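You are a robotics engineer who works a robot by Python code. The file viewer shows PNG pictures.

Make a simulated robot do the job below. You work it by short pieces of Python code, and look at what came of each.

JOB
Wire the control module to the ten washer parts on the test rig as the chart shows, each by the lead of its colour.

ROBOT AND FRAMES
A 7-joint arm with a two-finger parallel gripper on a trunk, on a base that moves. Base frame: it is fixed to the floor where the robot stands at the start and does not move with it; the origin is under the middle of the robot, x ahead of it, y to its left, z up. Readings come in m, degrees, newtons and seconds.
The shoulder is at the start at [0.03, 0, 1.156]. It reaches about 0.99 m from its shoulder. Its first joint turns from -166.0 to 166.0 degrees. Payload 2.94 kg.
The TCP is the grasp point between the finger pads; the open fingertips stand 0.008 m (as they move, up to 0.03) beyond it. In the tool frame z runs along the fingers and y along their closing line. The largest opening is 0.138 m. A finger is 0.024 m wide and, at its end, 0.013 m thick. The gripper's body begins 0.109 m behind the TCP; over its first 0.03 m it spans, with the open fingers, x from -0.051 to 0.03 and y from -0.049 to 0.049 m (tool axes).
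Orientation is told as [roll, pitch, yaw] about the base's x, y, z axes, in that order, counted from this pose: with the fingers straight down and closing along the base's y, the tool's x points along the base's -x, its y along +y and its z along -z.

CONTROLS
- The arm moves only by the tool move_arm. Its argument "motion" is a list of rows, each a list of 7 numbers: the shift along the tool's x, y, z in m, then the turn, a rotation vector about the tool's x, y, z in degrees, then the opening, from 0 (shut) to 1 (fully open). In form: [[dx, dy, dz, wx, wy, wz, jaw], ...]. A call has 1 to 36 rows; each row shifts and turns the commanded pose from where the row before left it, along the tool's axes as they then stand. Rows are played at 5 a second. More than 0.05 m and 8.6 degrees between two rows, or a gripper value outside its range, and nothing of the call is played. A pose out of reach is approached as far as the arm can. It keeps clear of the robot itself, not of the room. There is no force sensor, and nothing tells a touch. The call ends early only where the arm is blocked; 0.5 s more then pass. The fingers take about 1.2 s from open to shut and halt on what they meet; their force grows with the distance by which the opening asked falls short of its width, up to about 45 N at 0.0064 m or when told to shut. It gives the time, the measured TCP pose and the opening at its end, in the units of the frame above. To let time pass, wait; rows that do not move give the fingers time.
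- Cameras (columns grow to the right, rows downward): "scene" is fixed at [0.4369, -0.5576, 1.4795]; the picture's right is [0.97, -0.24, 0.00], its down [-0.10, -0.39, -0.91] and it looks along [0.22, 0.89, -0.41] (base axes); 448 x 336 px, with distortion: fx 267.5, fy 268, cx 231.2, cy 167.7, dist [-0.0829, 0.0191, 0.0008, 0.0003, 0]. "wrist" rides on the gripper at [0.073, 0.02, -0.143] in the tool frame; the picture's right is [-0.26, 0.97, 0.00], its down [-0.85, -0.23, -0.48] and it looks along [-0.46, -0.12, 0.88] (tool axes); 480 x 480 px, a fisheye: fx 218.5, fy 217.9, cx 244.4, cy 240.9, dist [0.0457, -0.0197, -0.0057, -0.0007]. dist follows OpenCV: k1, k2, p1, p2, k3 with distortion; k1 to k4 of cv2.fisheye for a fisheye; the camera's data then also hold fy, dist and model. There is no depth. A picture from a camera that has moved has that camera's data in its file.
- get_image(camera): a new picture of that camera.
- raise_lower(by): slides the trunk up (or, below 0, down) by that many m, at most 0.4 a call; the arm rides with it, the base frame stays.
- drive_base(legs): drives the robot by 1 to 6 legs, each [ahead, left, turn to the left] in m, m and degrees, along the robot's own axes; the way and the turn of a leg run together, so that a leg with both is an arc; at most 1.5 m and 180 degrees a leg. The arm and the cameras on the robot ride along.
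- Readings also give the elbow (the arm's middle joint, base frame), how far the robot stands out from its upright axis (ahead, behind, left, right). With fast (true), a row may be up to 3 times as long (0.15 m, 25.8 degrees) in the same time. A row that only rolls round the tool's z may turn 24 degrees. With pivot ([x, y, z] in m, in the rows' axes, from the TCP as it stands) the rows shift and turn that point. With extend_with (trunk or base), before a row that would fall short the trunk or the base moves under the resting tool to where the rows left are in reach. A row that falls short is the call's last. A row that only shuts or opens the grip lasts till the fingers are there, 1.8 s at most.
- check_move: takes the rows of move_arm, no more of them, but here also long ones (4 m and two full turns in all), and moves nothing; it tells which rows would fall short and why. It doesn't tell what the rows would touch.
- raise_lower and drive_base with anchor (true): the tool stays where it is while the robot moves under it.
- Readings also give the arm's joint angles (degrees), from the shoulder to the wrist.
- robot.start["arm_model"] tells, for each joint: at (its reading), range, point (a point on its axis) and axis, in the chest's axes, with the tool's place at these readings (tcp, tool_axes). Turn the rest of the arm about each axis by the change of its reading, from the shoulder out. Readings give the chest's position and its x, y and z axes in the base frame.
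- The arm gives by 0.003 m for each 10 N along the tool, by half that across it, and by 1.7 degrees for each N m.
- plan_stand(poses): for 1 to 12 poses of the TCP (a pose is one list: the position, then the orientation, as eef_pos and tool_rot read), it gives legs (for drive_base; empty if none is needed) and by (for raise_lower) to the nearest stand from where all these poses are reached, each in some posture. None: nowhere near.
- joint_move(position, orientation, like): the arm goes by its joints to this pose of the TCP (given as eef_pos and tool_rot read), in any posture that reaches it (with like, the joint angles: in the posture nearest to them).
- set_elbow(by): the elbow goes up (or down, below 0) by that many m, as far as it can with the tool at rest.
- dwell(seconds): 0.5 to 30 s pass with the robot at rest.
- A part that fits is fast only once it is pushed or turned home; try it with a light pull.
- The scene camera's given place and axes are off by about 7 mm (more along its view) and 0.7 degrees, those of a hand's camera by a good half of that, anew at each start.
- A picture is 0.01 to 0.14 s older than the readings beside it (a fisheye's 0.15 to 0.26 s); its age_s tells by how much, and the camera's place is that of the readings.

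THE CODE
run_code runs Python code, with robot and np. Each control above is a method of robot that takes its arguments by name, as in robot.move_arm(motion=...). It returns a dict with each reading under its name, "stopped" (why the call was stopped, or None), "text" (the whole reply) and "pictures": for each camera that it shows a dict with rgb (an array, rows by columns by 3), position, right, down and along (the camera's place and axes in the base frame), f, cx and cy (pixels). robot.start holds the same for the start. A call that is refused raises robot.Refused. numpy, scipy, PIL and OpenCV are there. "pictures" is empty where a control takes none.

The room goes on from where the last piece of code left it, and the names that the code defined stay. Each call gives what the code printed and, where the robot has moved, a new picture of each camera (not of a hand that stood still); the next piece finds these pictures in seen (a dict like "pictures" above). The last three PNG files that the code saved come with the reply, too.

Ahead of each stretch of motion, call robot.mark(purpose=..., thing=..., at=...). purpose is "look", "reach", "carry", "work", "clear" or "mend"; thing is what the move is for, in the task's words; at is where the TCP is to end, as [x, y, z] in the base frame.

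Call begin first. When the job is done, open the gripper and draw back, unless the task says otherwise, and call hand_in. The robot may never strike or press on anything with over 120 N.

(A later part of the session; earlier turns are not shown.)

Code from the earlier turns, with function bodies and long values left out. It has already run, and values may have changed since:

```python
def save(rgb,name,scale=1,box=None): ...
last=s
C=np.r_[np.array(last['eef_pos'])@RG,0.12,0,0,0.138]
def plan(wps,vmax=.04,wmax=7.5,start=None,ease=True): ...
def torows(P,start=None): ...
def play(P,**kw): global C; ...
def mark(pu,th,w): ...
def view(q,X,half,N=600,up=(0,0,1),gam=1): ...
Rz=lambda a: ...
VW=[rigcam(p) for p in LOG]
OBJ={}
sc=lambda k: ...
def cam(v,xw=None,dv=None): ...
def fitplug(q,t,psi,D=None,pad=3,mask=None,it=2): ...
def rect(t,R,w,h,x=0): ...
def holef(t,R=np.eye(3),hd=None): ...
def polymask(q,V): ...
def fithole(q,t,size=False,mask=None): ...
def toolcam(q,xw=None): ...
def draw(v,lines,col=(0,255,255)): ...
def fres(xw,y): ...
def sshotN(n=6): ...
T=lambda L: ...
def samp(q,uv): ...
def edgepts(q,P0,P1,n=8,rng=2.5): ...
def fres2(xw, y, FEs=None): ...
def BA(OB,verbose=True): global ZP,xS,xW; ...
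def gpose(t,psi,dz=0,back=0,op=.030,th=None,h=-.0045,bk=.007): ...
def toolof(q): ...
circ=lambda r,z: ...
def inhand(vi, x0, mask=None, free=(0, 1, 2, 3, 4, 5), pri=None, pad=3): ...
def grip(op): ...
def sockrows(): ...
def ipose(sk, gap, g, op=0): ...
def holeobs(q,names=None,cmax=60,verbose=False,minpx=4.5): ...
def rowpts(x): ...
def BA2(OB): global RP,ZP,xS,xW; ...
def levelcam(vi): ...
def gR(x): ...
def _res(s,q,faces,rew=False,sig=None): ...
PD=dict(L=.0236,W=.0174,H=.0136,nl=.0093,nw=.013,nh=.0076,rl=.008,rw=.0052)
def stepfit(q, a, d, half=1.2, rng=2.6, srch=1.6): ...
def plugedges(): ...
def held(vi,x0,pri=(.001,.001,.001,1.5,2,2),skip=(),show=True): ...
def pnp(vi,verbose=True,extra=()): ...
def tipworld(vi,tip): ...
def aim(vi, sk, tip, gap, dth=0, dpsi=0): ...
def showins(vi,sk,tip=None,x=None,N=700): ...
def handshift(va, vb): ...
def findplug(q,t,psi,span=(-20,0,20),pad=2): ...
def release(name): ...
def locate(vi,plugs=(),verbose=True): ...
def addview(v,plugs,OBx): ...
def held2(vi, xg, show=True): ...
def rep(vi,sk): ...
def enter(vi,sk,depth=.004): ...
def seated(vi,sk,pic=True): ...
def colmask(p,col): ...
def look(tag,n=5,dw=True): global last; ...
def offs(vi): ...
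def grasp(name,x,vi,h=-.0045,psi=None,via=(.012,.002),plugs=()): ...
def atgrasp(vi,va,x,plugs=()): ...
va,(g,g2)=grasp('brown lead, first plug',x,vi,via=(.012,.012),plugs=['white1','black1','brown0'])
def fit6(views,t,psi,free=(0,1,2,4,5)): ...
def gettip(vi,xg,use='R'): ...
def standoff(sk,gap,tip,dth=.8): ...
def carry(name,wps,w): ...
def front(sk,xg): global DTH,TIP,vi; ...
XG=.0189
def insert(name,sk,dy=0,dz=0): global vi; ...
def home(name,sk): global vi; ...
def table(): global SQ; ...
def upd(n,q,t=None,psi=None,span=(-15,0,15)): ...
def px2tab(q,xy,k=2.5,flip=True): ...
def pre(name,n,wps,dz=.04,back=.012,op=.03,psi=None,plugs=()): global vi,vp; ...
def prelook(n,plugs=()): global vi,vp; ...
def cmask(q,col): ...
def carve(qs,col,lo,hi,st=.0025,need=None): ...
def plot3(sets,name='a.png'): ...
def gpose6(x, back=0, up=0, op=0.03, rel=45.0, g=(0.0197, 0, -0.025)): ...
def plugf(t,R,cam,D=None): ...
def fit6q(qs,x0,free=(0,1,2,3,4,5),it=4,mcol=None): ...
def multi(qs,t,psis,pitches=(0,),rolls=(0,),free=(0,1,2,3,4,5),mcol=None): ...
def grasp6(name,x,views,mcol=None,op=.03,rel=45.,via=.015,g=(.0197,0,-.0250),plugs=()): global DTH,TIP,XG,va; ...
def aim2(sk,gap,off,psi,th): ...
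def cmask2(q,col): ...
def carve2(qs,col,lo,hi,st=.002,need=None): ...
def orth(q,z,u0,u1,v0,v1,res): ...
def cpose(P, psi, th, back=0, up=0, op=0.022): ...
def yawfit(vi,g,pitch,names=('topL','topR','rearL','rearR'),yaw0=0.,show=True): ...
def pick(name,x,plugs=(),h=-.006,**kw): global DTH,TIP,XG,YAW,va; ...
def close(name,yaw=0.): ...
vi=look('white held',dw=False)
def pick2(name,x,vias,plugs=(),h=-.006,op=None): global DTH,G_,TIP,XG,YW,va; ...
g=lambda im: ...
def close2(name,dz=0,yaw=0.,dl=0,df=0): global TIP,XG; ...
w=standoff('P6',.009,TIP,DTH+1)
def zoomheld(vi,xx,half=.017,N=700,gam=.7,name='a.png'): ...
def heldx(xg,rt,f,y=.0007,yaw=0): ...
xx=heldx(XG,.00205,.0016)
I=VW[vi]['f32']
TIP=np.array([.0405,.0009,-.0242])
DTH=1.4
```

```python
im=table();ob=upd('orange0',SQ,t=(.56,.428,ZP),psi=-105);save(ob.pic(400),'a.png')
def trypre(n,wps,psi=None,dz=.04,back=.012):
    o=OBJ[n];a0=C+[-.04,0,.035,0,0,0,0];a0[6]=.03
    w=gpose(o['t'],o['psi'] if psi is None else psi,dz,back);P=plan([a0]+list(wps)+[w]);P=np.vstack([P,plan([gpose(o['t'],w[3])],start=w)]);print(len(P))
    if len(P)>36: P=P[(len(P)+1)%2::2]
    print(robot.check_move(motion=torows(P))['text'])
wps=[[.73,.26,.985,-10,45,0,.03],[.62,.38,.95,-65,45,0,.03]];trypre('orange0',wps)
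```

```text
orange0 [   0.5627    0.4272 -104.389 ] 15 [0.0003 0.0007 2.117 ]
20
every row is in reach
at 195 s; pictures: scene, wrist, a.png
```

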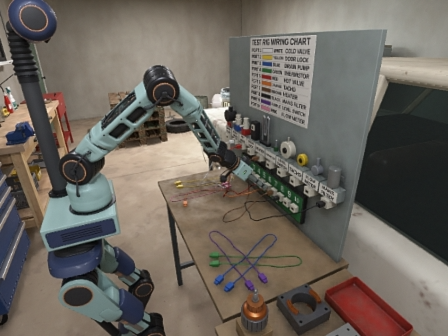

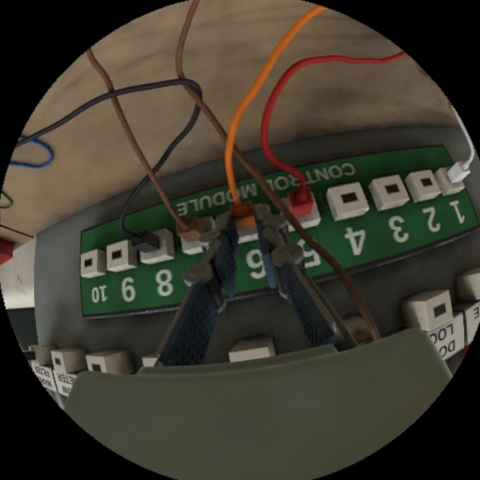

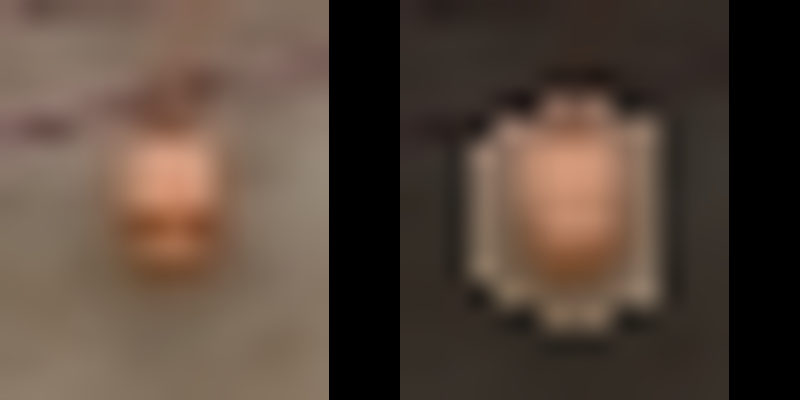

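```python
a=release('orange lead');a[1]-=.008
x=pre('orange lead','orange0',[a,[.73,.245,.985,-10,45,0,.03],[.62,.38,.95,-65,45,0,.03]],plugs=['purple0','green0','blue0'])
```

```text
t 195.9 stop None rig [0.8595 0.246  0.9273] rot [-0.2, -46.5, 11.8] op 0.03 q [24.6, 45.8, 30.3, 109.3, -144.9, 22.5, 129.6]
   err mm,deg [ 0.9  0.7 -2. ] [-0.14 -0.1   0.26]
t 200.0 stop None rig [0.5732 0.4591 0.8748] rot [-0.1, -44.9, -93.1] op 0.03 q [-26.0, 62.8, 26.9, 80.4, -41.8, 89.7, 172.7]
   err mm,deg [2.7 1.2 0.8] [ 0.11  0.04 -0.18]
loc ['purple0', 'green0', 'blue0'] [[-1.4, -0.0], [0.2, 0.5], [1.8, -1.0]] off [3.92 1.91 0.86] [-0.02 -0.06  0.31]
orange0 [   0.5618    0.4283 -104.3645] 48 [0.0001 0.0001 0.187 ]
  6dof [   0.562     0.4288    0.8088    0.3874    1.6884 -104.7304] 45
at 200 s; pictures: scene, wrist, a.png, b.png
```

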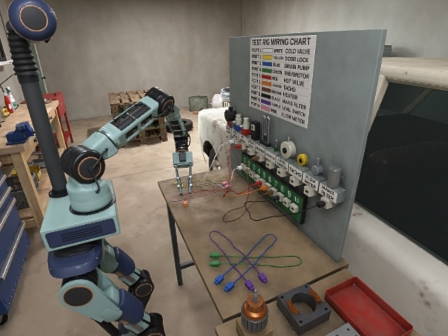

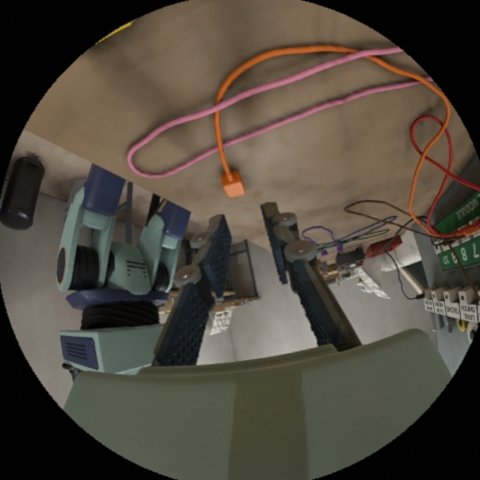

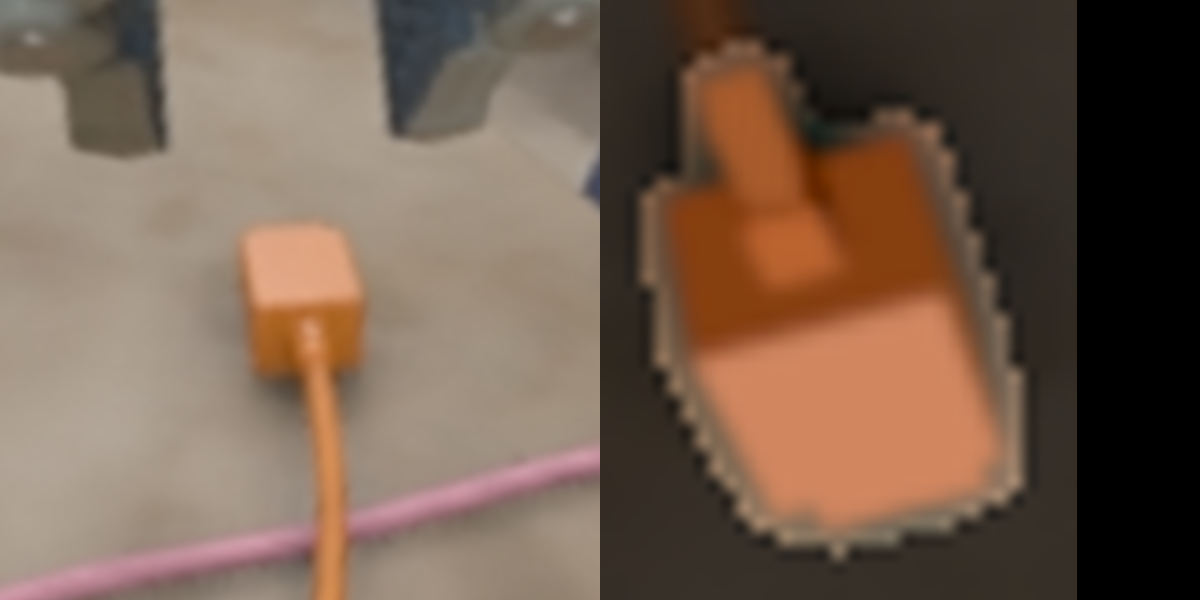

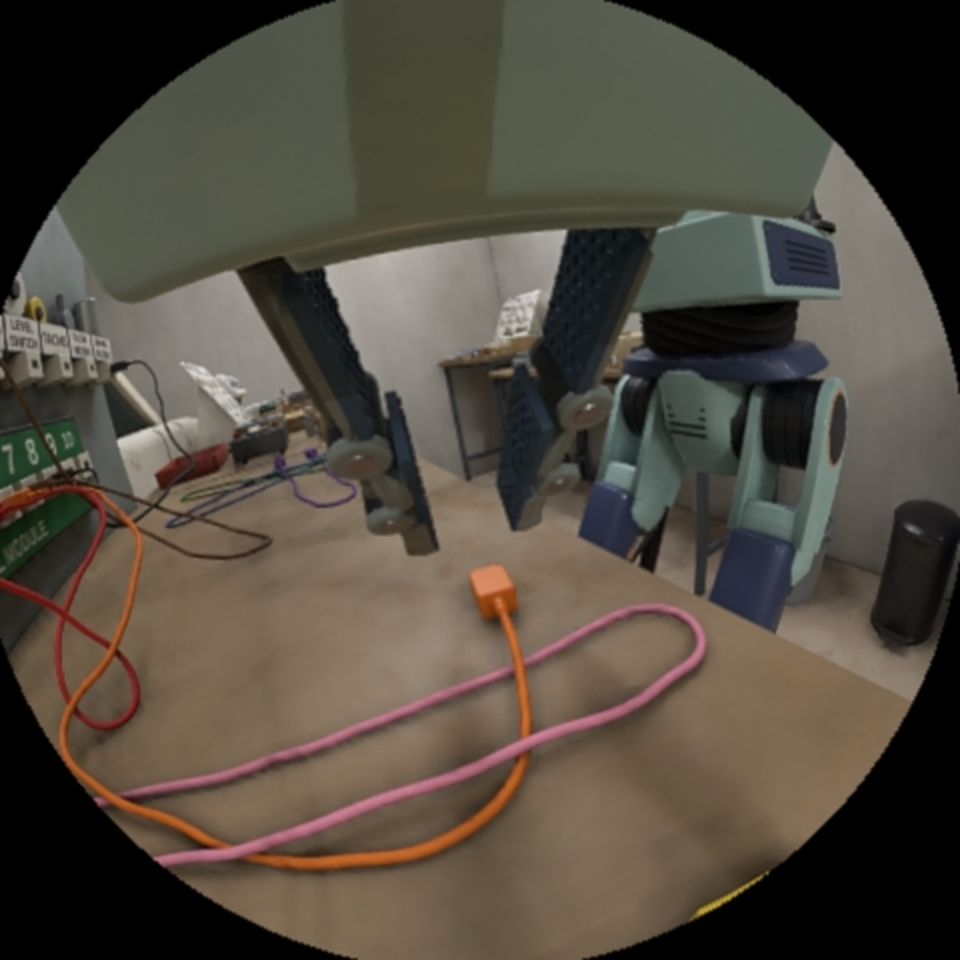

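```python
pick2('orange lead',x,[(.002,0,.012)],plugs=['purple0','green0','blue0'])
```

```text
t 201.7 stop None rig [0.5648 0.4451 0.8321] rot [0.0, -45.0, -93.0] op 0.0298 q [-28.9, 64.8, 20.9, 82.5, -39.7, 82.9, 172.5]
   err mm,deg [ 2.  -0.4  0.5] [-0.   -0.   -0.04]
loc ['purple0', 'green0', 'blue0'] [[-0.0, -0.2], [-1.1, 0.2], [0.6, 0.0]] off [ 0.81  2.68 -0.79] [ 0.05  0.09 -0.2 ]
in jaws: on bench [ 17.4   0.6 -22. ] from pre [ 19.7   3.3 -22. ] tri [ 24.1   1.4 -24.9] yaw -1.1 c 66
rearTop 3.10 (snr 24) bottom 3.15 (5) front/nose 2.15 (20) frontR 2.15 (20); nose-front 0.49
   pitch 2.3 tip [ 39.66   0.7  -23.62]
   y 0.45 yaw -3.2 sd 0.9 [('topL', 0.7), ('topL', 0.6), ('topL', 0.3), ('topL', -0.0), ('topR', -0.6), ('topR', -1.0), ('topR', -1.1), ('rearL', -0.5), ('rearL', -0.7), ('rearL', -0.8), ('rearR', 0.4), ('rearR', 0.3), ('rearR', 0.7)]
at 202 s; pictures: scene, wrist, a.png, b.png
```

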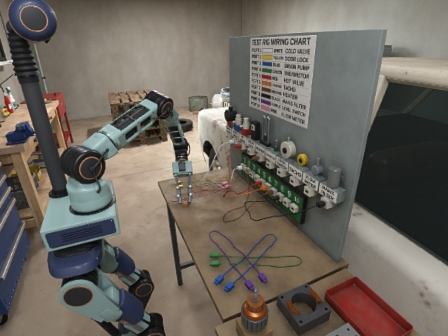

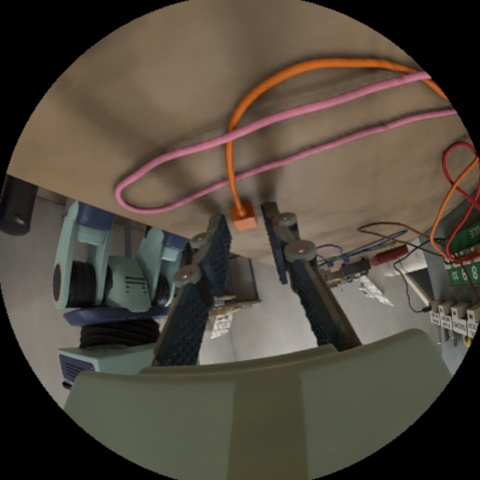

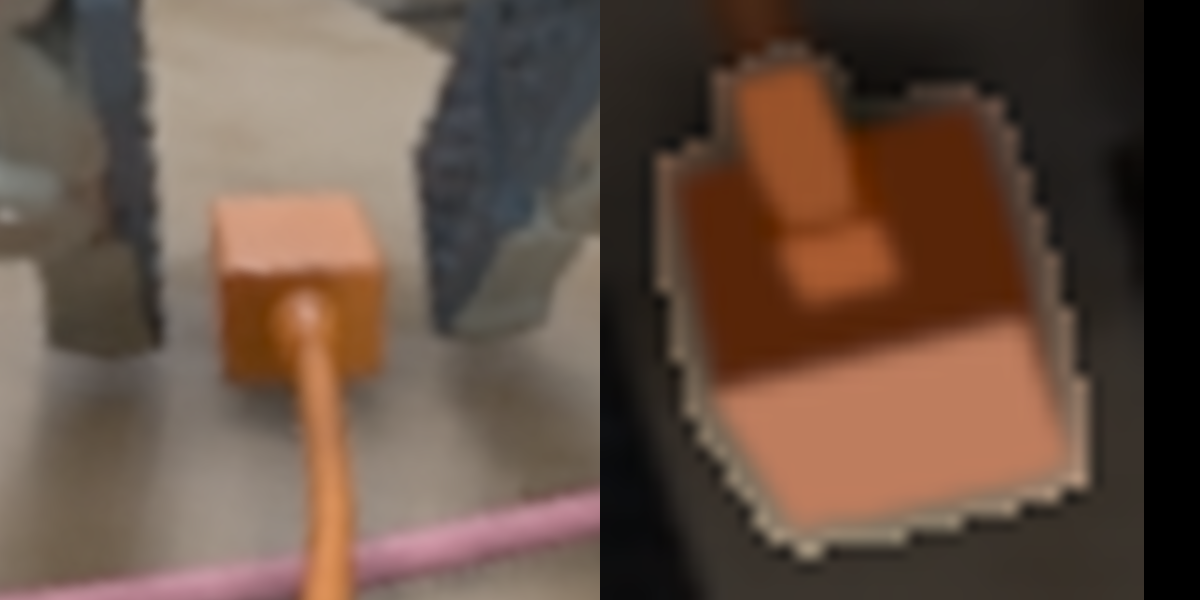

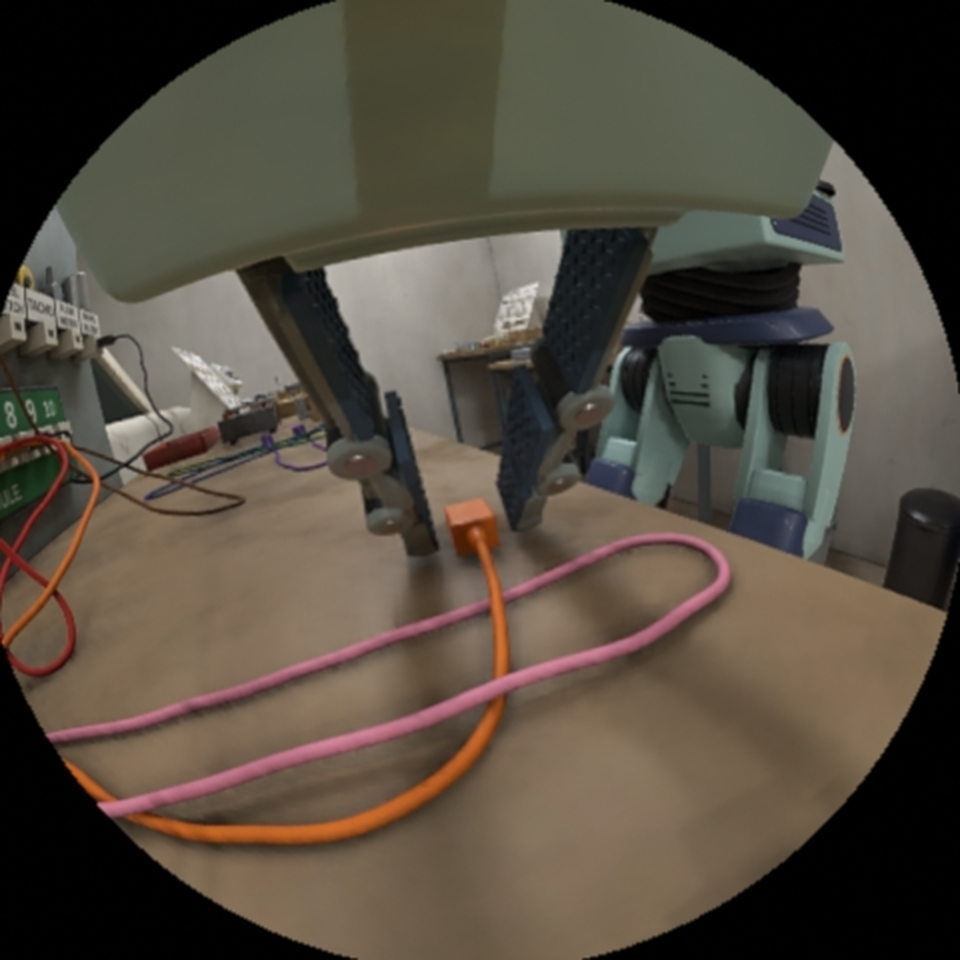

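```python
XG=.0192;TIP,DTH=gettip(va,XG)
close2('orange lead',yaw=-1.2)
w=standoff('tacho',.009,TIP,DTH+.5)
r=carry('orange lead',[[.56,.40,.85,-100,45,0,0],[.575,.28,.89,-72,45,0,0],[.67,.14,.99,-25,45,0,0],[.765,.07,1.048,0,47,0,0]],w)
def front2(sk,xg):
    global TIP,DTH,vi
    T0=TIP.copy();D0=DTH;front(sk,xg)
    print('   before',(T0*1e3).round(2),round(D0,1))
    save(VW[vi]['rgb'][::-1,::-1],'b.png',2);save(table(),'c.png')
front2('tacho',XG)
```

```text
rearTop 2.80 (snr 24) bottom 3.80 (5) front/nose 1.90 (20) frontR 1.90 (20); nose-front 0.48
   pitch 2.2 tip [ 40.3    0.7  -23.85]
t 202.8 stop None rig [0.5649 0.4458 0.8314] rot [0.1, -45.0, -94.1] op 0.018 q [-28.6, 64.9, 20.8, 82.0, -39.1, 83.2, 172.7]
   err mm,deg [ 1.6  0.5 -0.2] [-0.02 -0.07  0.14]
opening 0.018
t 207.7 stop None rig [0.8325 0.0617 1.05  ] rot [-0.1, -47.7, 11.7] op 0.018 q [52.9, 33.6, 37.7, 106.7, -160.8, -1.8, 132.8]
   err mm,deg [2.9 0.7 0.8] [-0.07 -0.02  0.23]
pnp ['P9', 'therm', 'level', 'flow'] rms 0.06 off [2.7  0.76 0.76] [-0.13  0.05  0.05]
rearTop 2.30 (snr 14) bottom 3.45 (5) front/nose 3.90 (31) frontR 1.70 (12); nose-front 0.48
   pitch 1.5 tip [ 40.3    0.7  -23.94]
   TIP [-7.31  0.44  0.94]
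   before [ 40.3    0.7  -23.85] 2.2
at 208 s; pictures: scene, wrist, a.png, b.png, c.png
```

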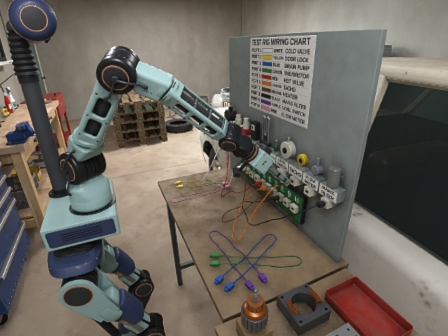

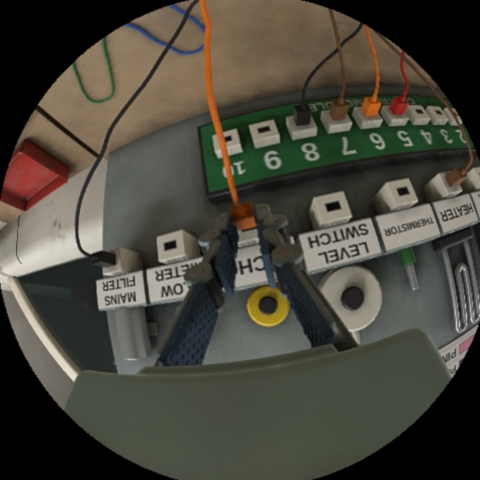

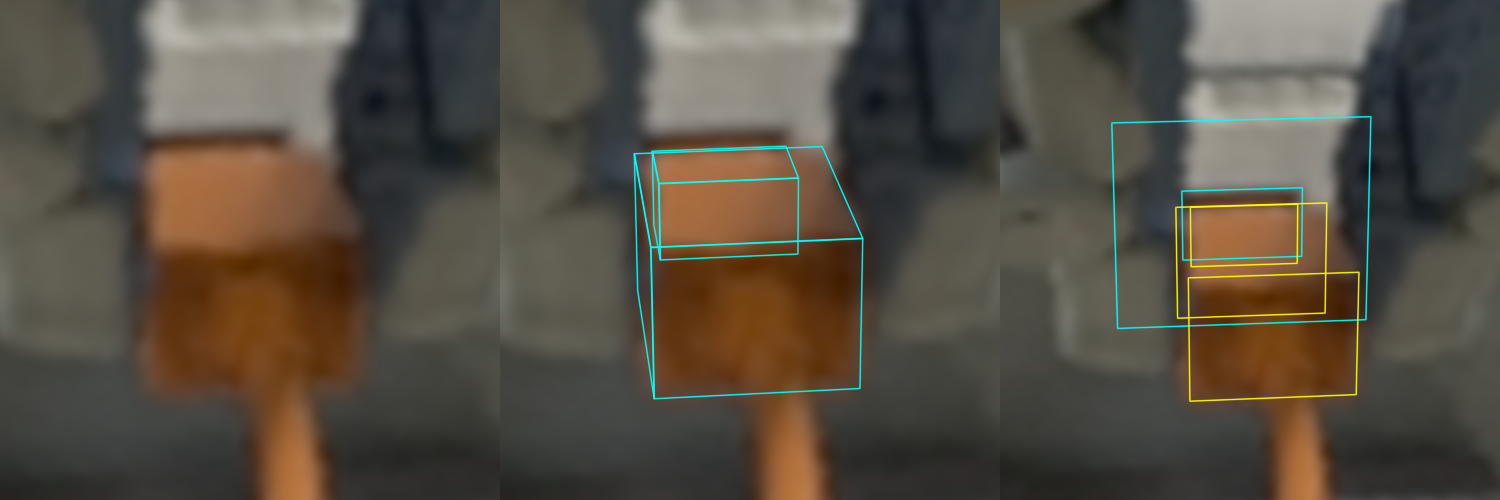

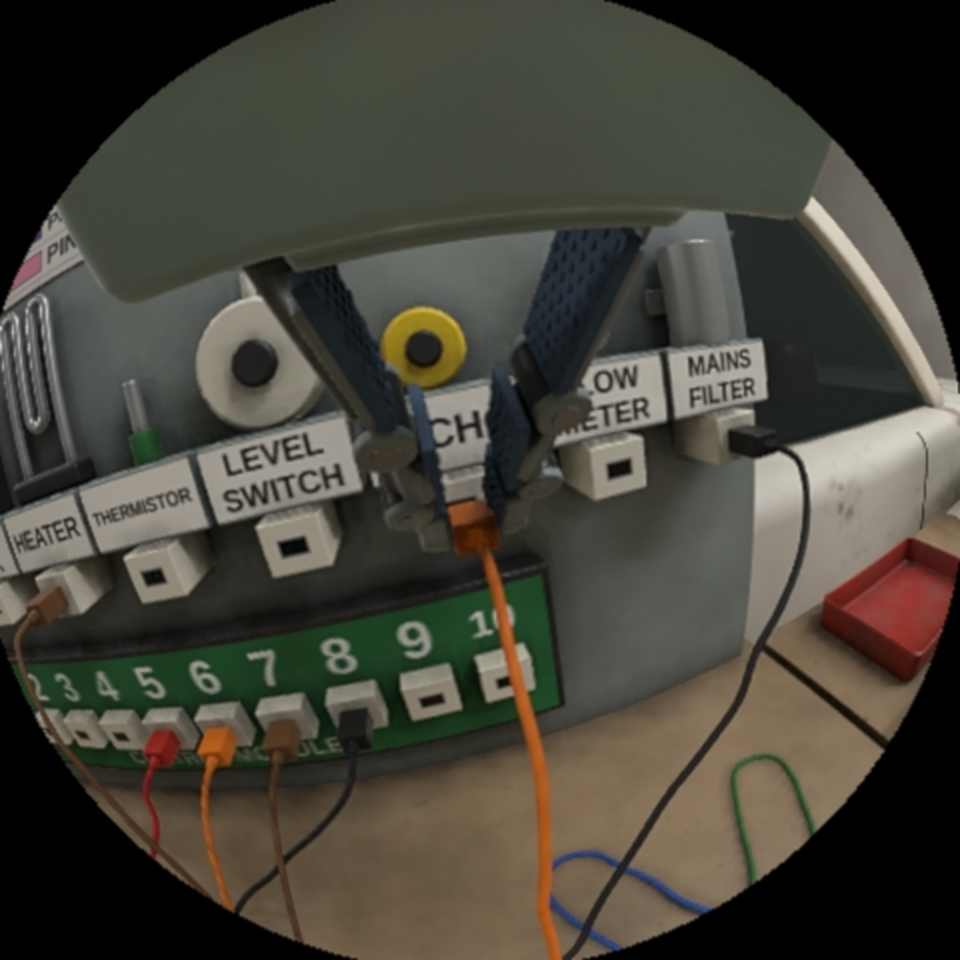

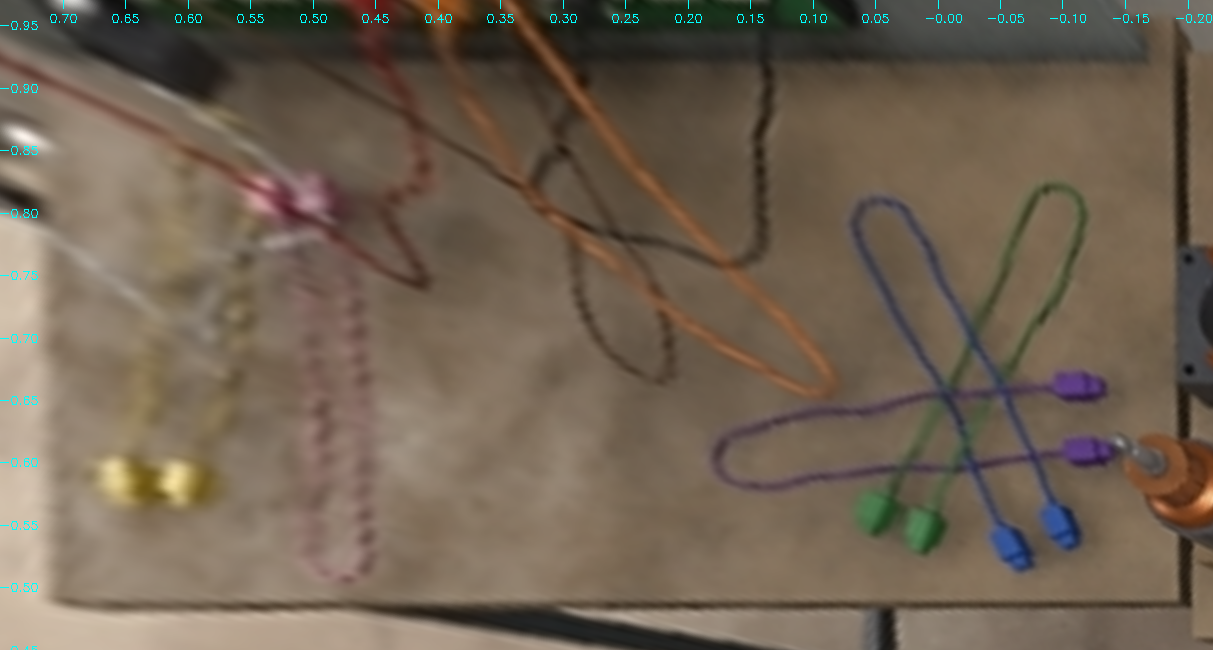

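```python
print(robot.check_move(motion=torows(plan([C+[.028,0,0,0,-1,0,0]],vmax=.006)))['text'])
DTH=1.9
ok=insert('orange lead','tacho')
```

```text
every row is in reach
t 209.5 stop None rig [0.8447 0.0614 1.0486] rot [0.3, -46.9, 11.2] op 0.018 q [46.8, 33.5, 30.9, 103.6, -142.6, -4.6, 117.2]
   err mm,deg [-0.1  0.9 -0.2] [ 0.2  -0.    0.02]
pnp ['P9', 'therm', 'level', 'flow'] rms 0.06 off [-0.51  0.51  0.46] [0.17 0.02 0.02]
   TIP [ 4.29 -0.15 -0.28]
t 210.9 stop None rig [0.851  0.0607 1.0487] rot [0.3, -46.2, 11.4] op 0.018 q [42.9, 33.6, 26.6, 101.4, -142.3, -6.8, 118.3]
   err mm,deg [-5.8  0.2 -0.1] [0.21 0.7  0.22]
pnp ['P9', 'therm', 'level', 'flow'] rms 0.05 off [-6.51  0.47  0.86] [0.15 0.63 0.14]
   TIP [10.05 -0.11 -0.31]
t 212.1 stop None rig [0.8506 0.0609 1.0483] rot [0.1, -46.9, 11.4] op 0.018 q [45.4, 33.7, 29.6, 102.7, -141.9, -5.0, 116.7]
   err mm,deg [ 3.6  0.4 -0.5] [0.07 0.   0.07]
pnp ['P9', 'therm', 'level', 'flow'] rms 0.06 off [2.88 0.61 0.49] [-0.03 -0.03  0.04]
   TIP [ 9.99 -0.12 -0.22]
rearTop 2.40 (snr 15) bottom 3.30 (5) front/nose 1.50 (17) frontR 1.65 (13); nose-front 0.48
HOLDS
at 213 s; pictures: scene, wrist, a.png
```

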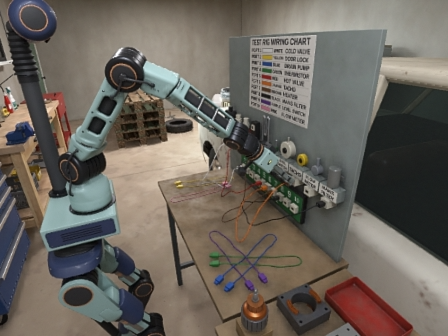

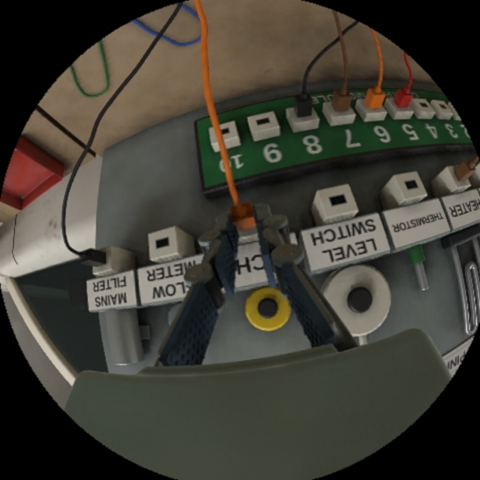

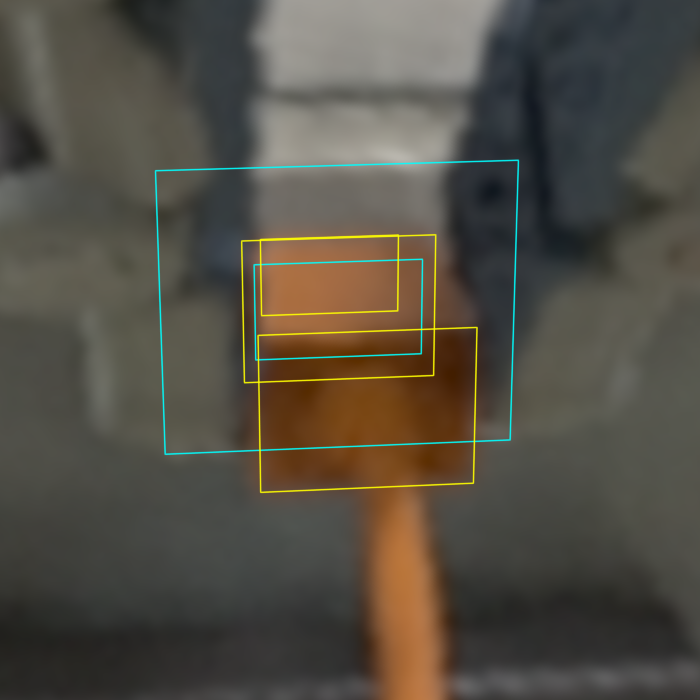

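```python
im=table();s1=seated(vi,'mains');s2=seated(vi,'heater');save(np.vstack([s1,s2]),'c.png')
g=lambda im:(255*(im/255.)**.7).astype(np.uint8)
B=(.804,.50,.76,-.15,.12,.0004)
save(np.vstack([np.hstack([g(orth(SQ,*B)),g(orth(cam(45),*B))]),np.hstack([g(orth(cam(2),*B)),g(orth(cam(39),*B))])]),'a.png')
for n in OBJ: print(n,OBJ[n]['t'].round(4),round(OBJ[n]['psi'],1))
for j in robot.start['arm_model']['joints'] if 'joints' in robot.start['arm_model'] else [robot.start['arm_model']]: print(j)
```

```text
seat mains gap mm [0.3] +- [0.1] 48
seat heater gap mm [1.5] +- [0.2] 45
white0 [0.7718 0.3308 0.8088] -54.7
white1 [0.7375 0.391  0.8088] -45.9
black0 [0.7005 0.1179 0.8088] -99.2
black1 [0.7342 0.1546 0.8088] -85.8
red0 [ 0.8191 -0.0286  0.8088] -95.4
red1 [0.7732 0.1455 0.808 ] -91.3
purple0 [ 0.6083 -0.1183  0.8087] -85.1
purple1 [ 0.6602 -0.1121  0.8091] -85.7
blue0 [ 0.5326 -0.0582  0.8088] -156.1
blue1 [ 0.5511 -0.0969  0.8085] -155.9
green0 [0.5621 0.049  0.8087] -208.1
green1 [0.5462 0.0096 0.809 ] -211.7
orange0 [0.5618 0.4283 0.8088] -104.4
orange1 [0.5985 0.4079 0.8088] -123.0
yellow0 [0.5857 0.6485 0.8088] 175.5
yellow1 [0.5858 0.6041 0.8087] 170.9
pink0 [0.8094 0.5314 0.8088] 8.0
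pink1 [0.8113 0.4941 0.8088] 13.5
brown0 [0.7959 0.3532 0.8088] -4.1
brown1 [0.7954 0.3333 0.8088] 14.1
P1 [0.891  0.4874 0.913 ] 0
P2 [0.8881 0.4395 0.9096] 0
P3 [0.892  0.3904 0.9063] 0
P4 [0.8921 0.3423 0.9063] 0
P5 [0.8922 0.2942 0.9062] 0
P6 [0.8922 0.246  0.9062] 0
P7 [0.8917 0.1979 0.9064] 0
P8 [0.8929 0.1497 0.9056] 0
P9 [0.8911 0.1021 0.9069] 0
P10 [0.8904 0.0544 0.907 ] 0
drain [0.8816 0.6501 1.0267] 0
cold [0.8803 0.5648 1.0271] 0
hot [0.8828 0.4803 1.0274] 0
door [0.8811 0.3964 1.0269] 0
heater [0.8813 0.3123 1.0268] 0
therm [0.8812 0.2283 1.0268] 0
level [0.8806 0.1442 1.0268] 0
tacho [0.8805 0.0604 1.0269] 0
flow [ 0.8803 -0.0234  1.0268] 0
mains [ 0.88   -0.1075  1.0267] 0
red1b [0.7734 0.1472 0.8088] -88.0
{'at': [11.16, -2.07, 0.22, 67.17, 0.01, 114.9, -10.94], 'range': [[-164.0, 164.0], [-84.0, 118.0], [-147.0, 147.0], [2.0, 147.0], [-164.0, 164.0], [-115.0, 115.0], [-172.0, 172.0]], 'point': [[0.03, 0.0, -0.14], [0.03, 0.0, 0.0], [0.0262, 0.0008, 0.1079], [0.0508, -0.004, 0.361], [0.1364, -0.0205, 0.4392], [0.3484, -0.0615, 0.5394], [0.3484, -0.0615, 0.4694]], 'axis': [[0.0, 0.0, -1.0], [0.1936, 0.9811, 0.0], [-0.0354, 0.007, 0.9993], [0.1899, 0.9818, -0.0001], [0.8905, -0.1722, 0.421], [0.1898, 0.9818, 0.0], [0.0, 0.0, -1.0]], 'slides': [False, False, False, False, False, False, False], 'tcp': [0.3484, -0.0615, 0.2674], 'tool_axes': [[-1.0, 0.0, 0.0], [0.0, 1.0, 0.0], [0.0, 0.0, -1.0]]}
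at 213 s; pictures: c.png, a.png
```

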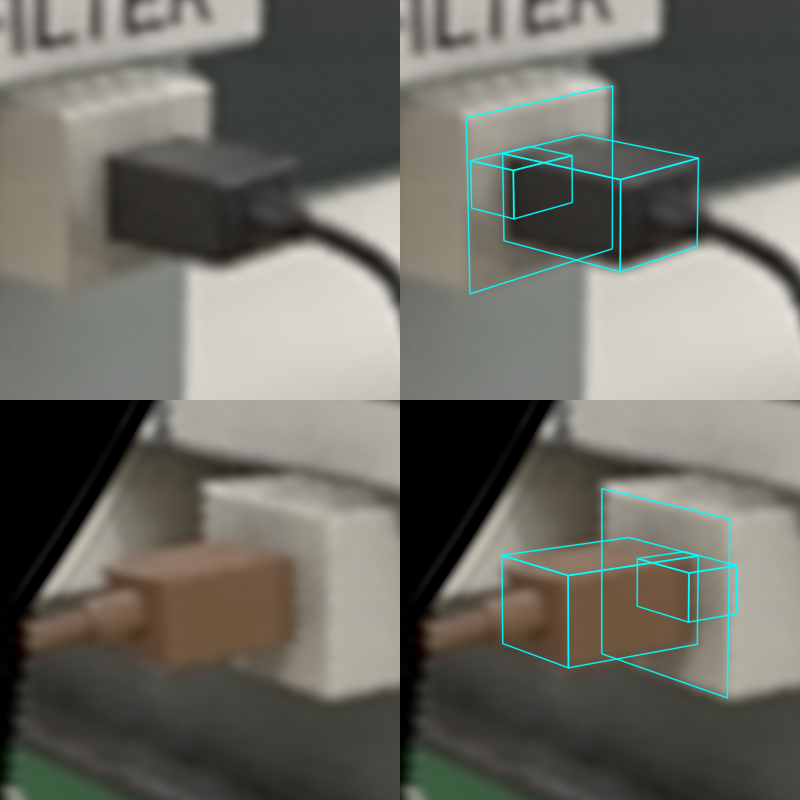

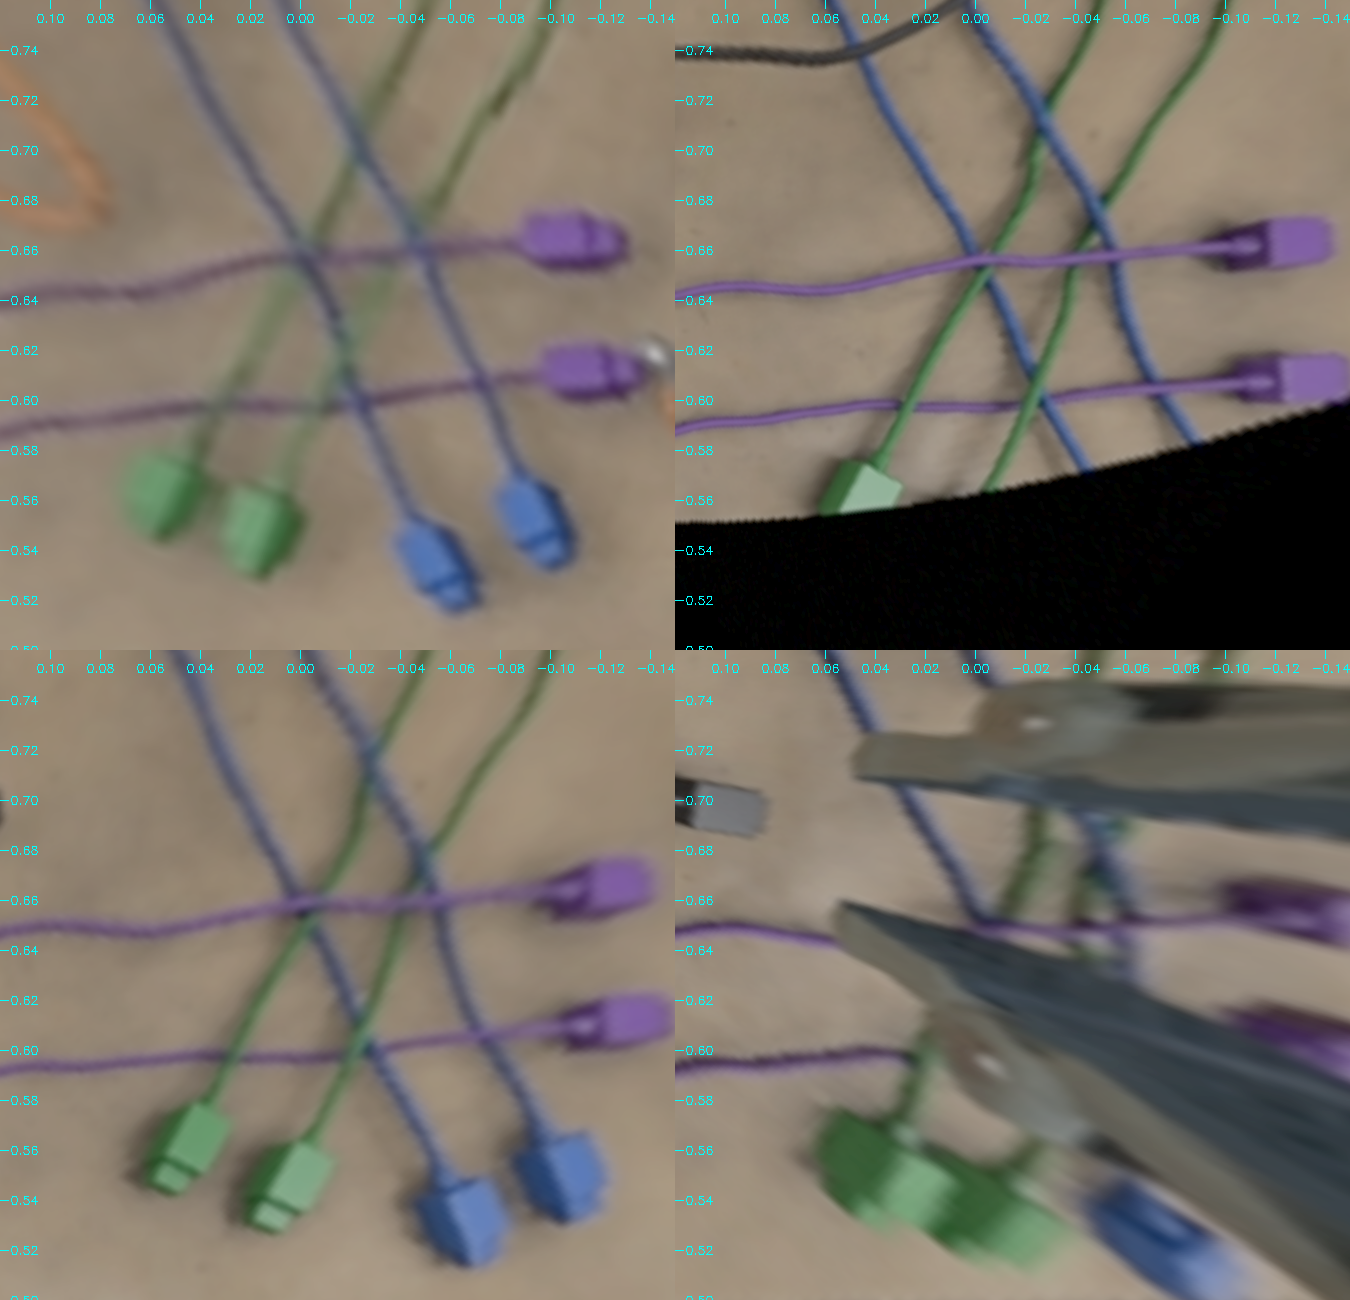

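```python
B=(.806,.575,.73,-.10,.055,.00024)
save(np.vstack([np.hstack([g(orth(SQ,*B)),g(orth(cam(45),*B)),g(orth(cam(53),*B))]),np.hstack([g(orth(cam(2),*B)),g(orth(cam(3),*B)),g(orth(cam(40),*B))])]),'a.png')
save(np.hstack([view(cam(45),[.605,-.05,.806],.045,900,gam=.7)['rgb'],view(cam(53),[.605,-.05,.806],.045,900,gam=.7)['rgb']]),'b.png')
```

```text
at 213 s; pictures: a.png, b.png
```

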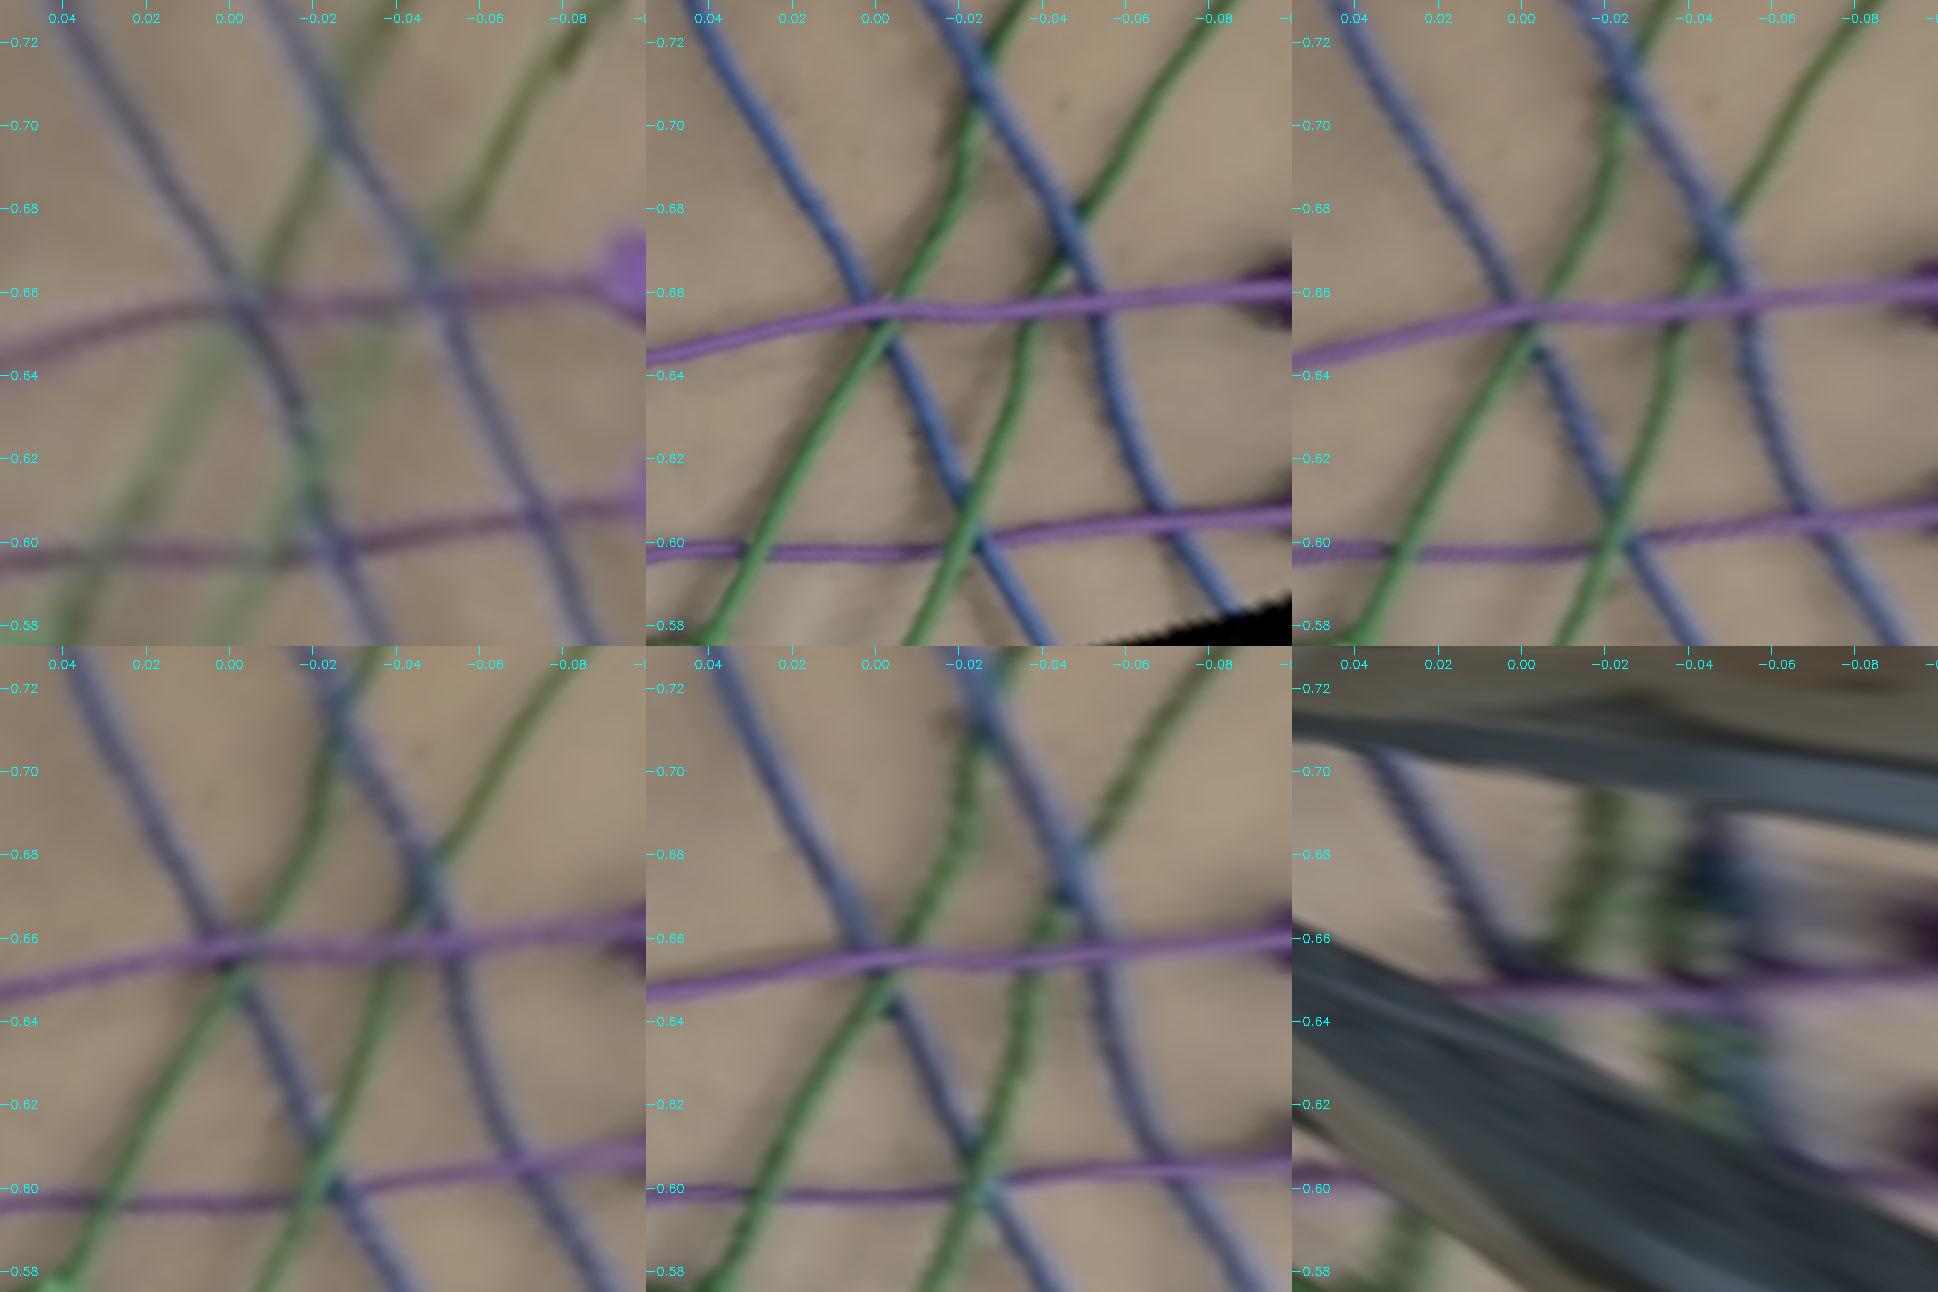

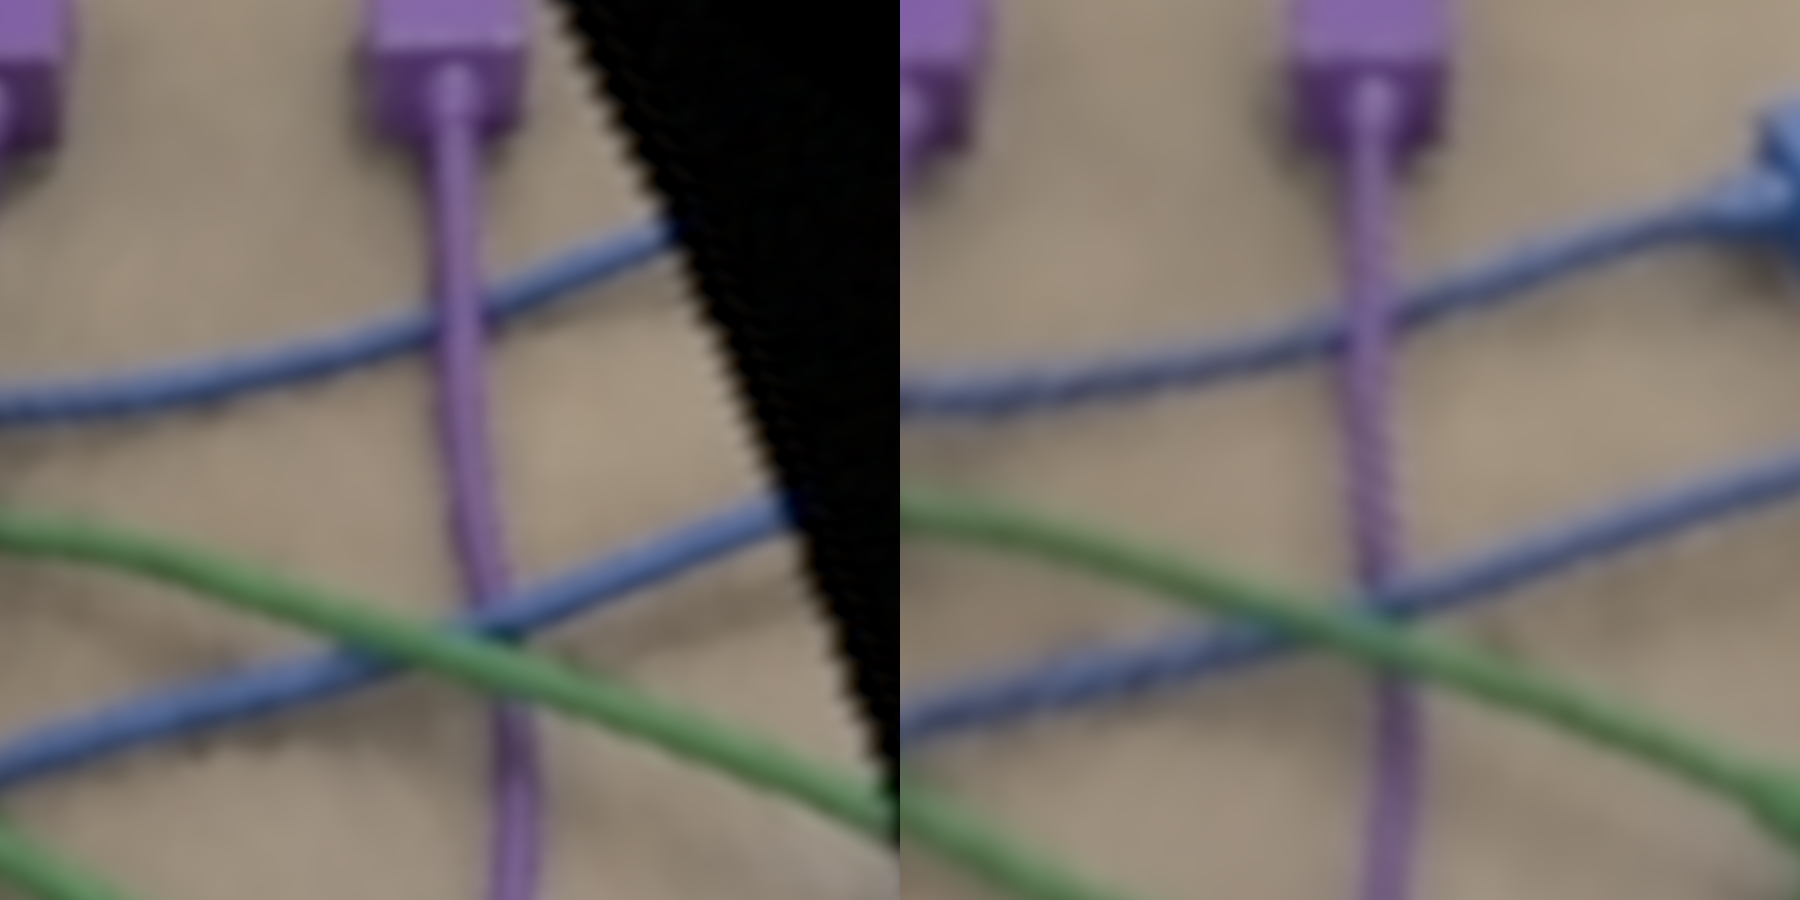

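```python
wps=[[.71,.03,1.07,-18,45,0,.03],[.655,-.055,.96,-65,45,0,.03]];trypre('purple1',wps)
```

```text
17
every row is in reach
at 213 s; pictures: scene, wrist
```

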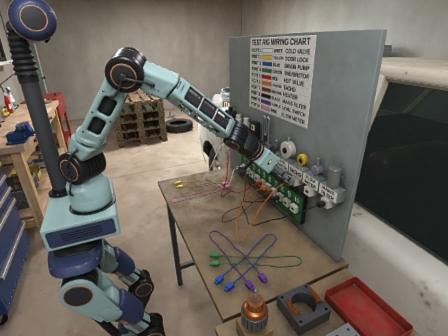

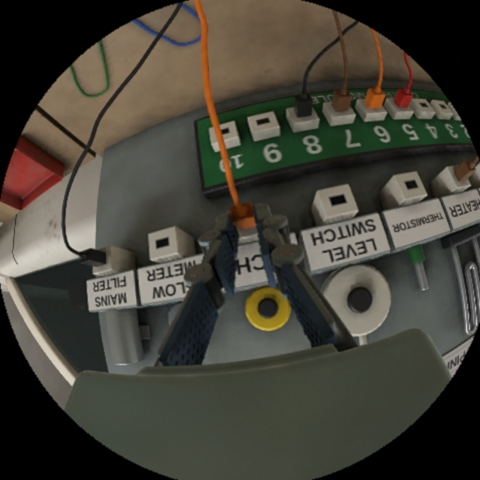

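```python
a=release('orange lead')
x=pre('purple lead','purple1',[a]+wps,plugs=['purple0','blue1','blue0'])
```

```text
t 213.4 stop None rig [0.8518 0.0637 1.0464] rot [0.1, -46.9, 11.4] op 0.03 q [44.9, 33.9, 29.3, 102.5, -141.8, -4.8, 116.8]
   err mm,deg [ 2.7  3.2 -2.4] [0.07 0.   0.07]
t 216.9 stop None rig [ 0.6607 -0.079   0.8728] rot [0.0, -45.1, -74.5] op 0.03 q [40.3, 53.3, 29.1, 107.1, -98.2, 60.5, 143.8]
   err mm,deg [ 2.9  1.5 -1.5] [-0.1  -0.01 -0.24]
loc ['purple0', 'blue1', 'blue0'] [[-0.1, 0.0], [-0.2, -0.0], [0.1, -0.1]] off [ 2.64  2.21 -1.43] [-0.06 -0.13 -0.03]
purple1 [  0.6604  -0.1124 -85.9506] 27 [0.0001 0.0001 0.2179]
  6dof [  0.6605  -0.111    0.8088  -0.2789   3.9938 -86.0913] 23
at 217 s; pictures: scene, wrist, a.png, b.png
```

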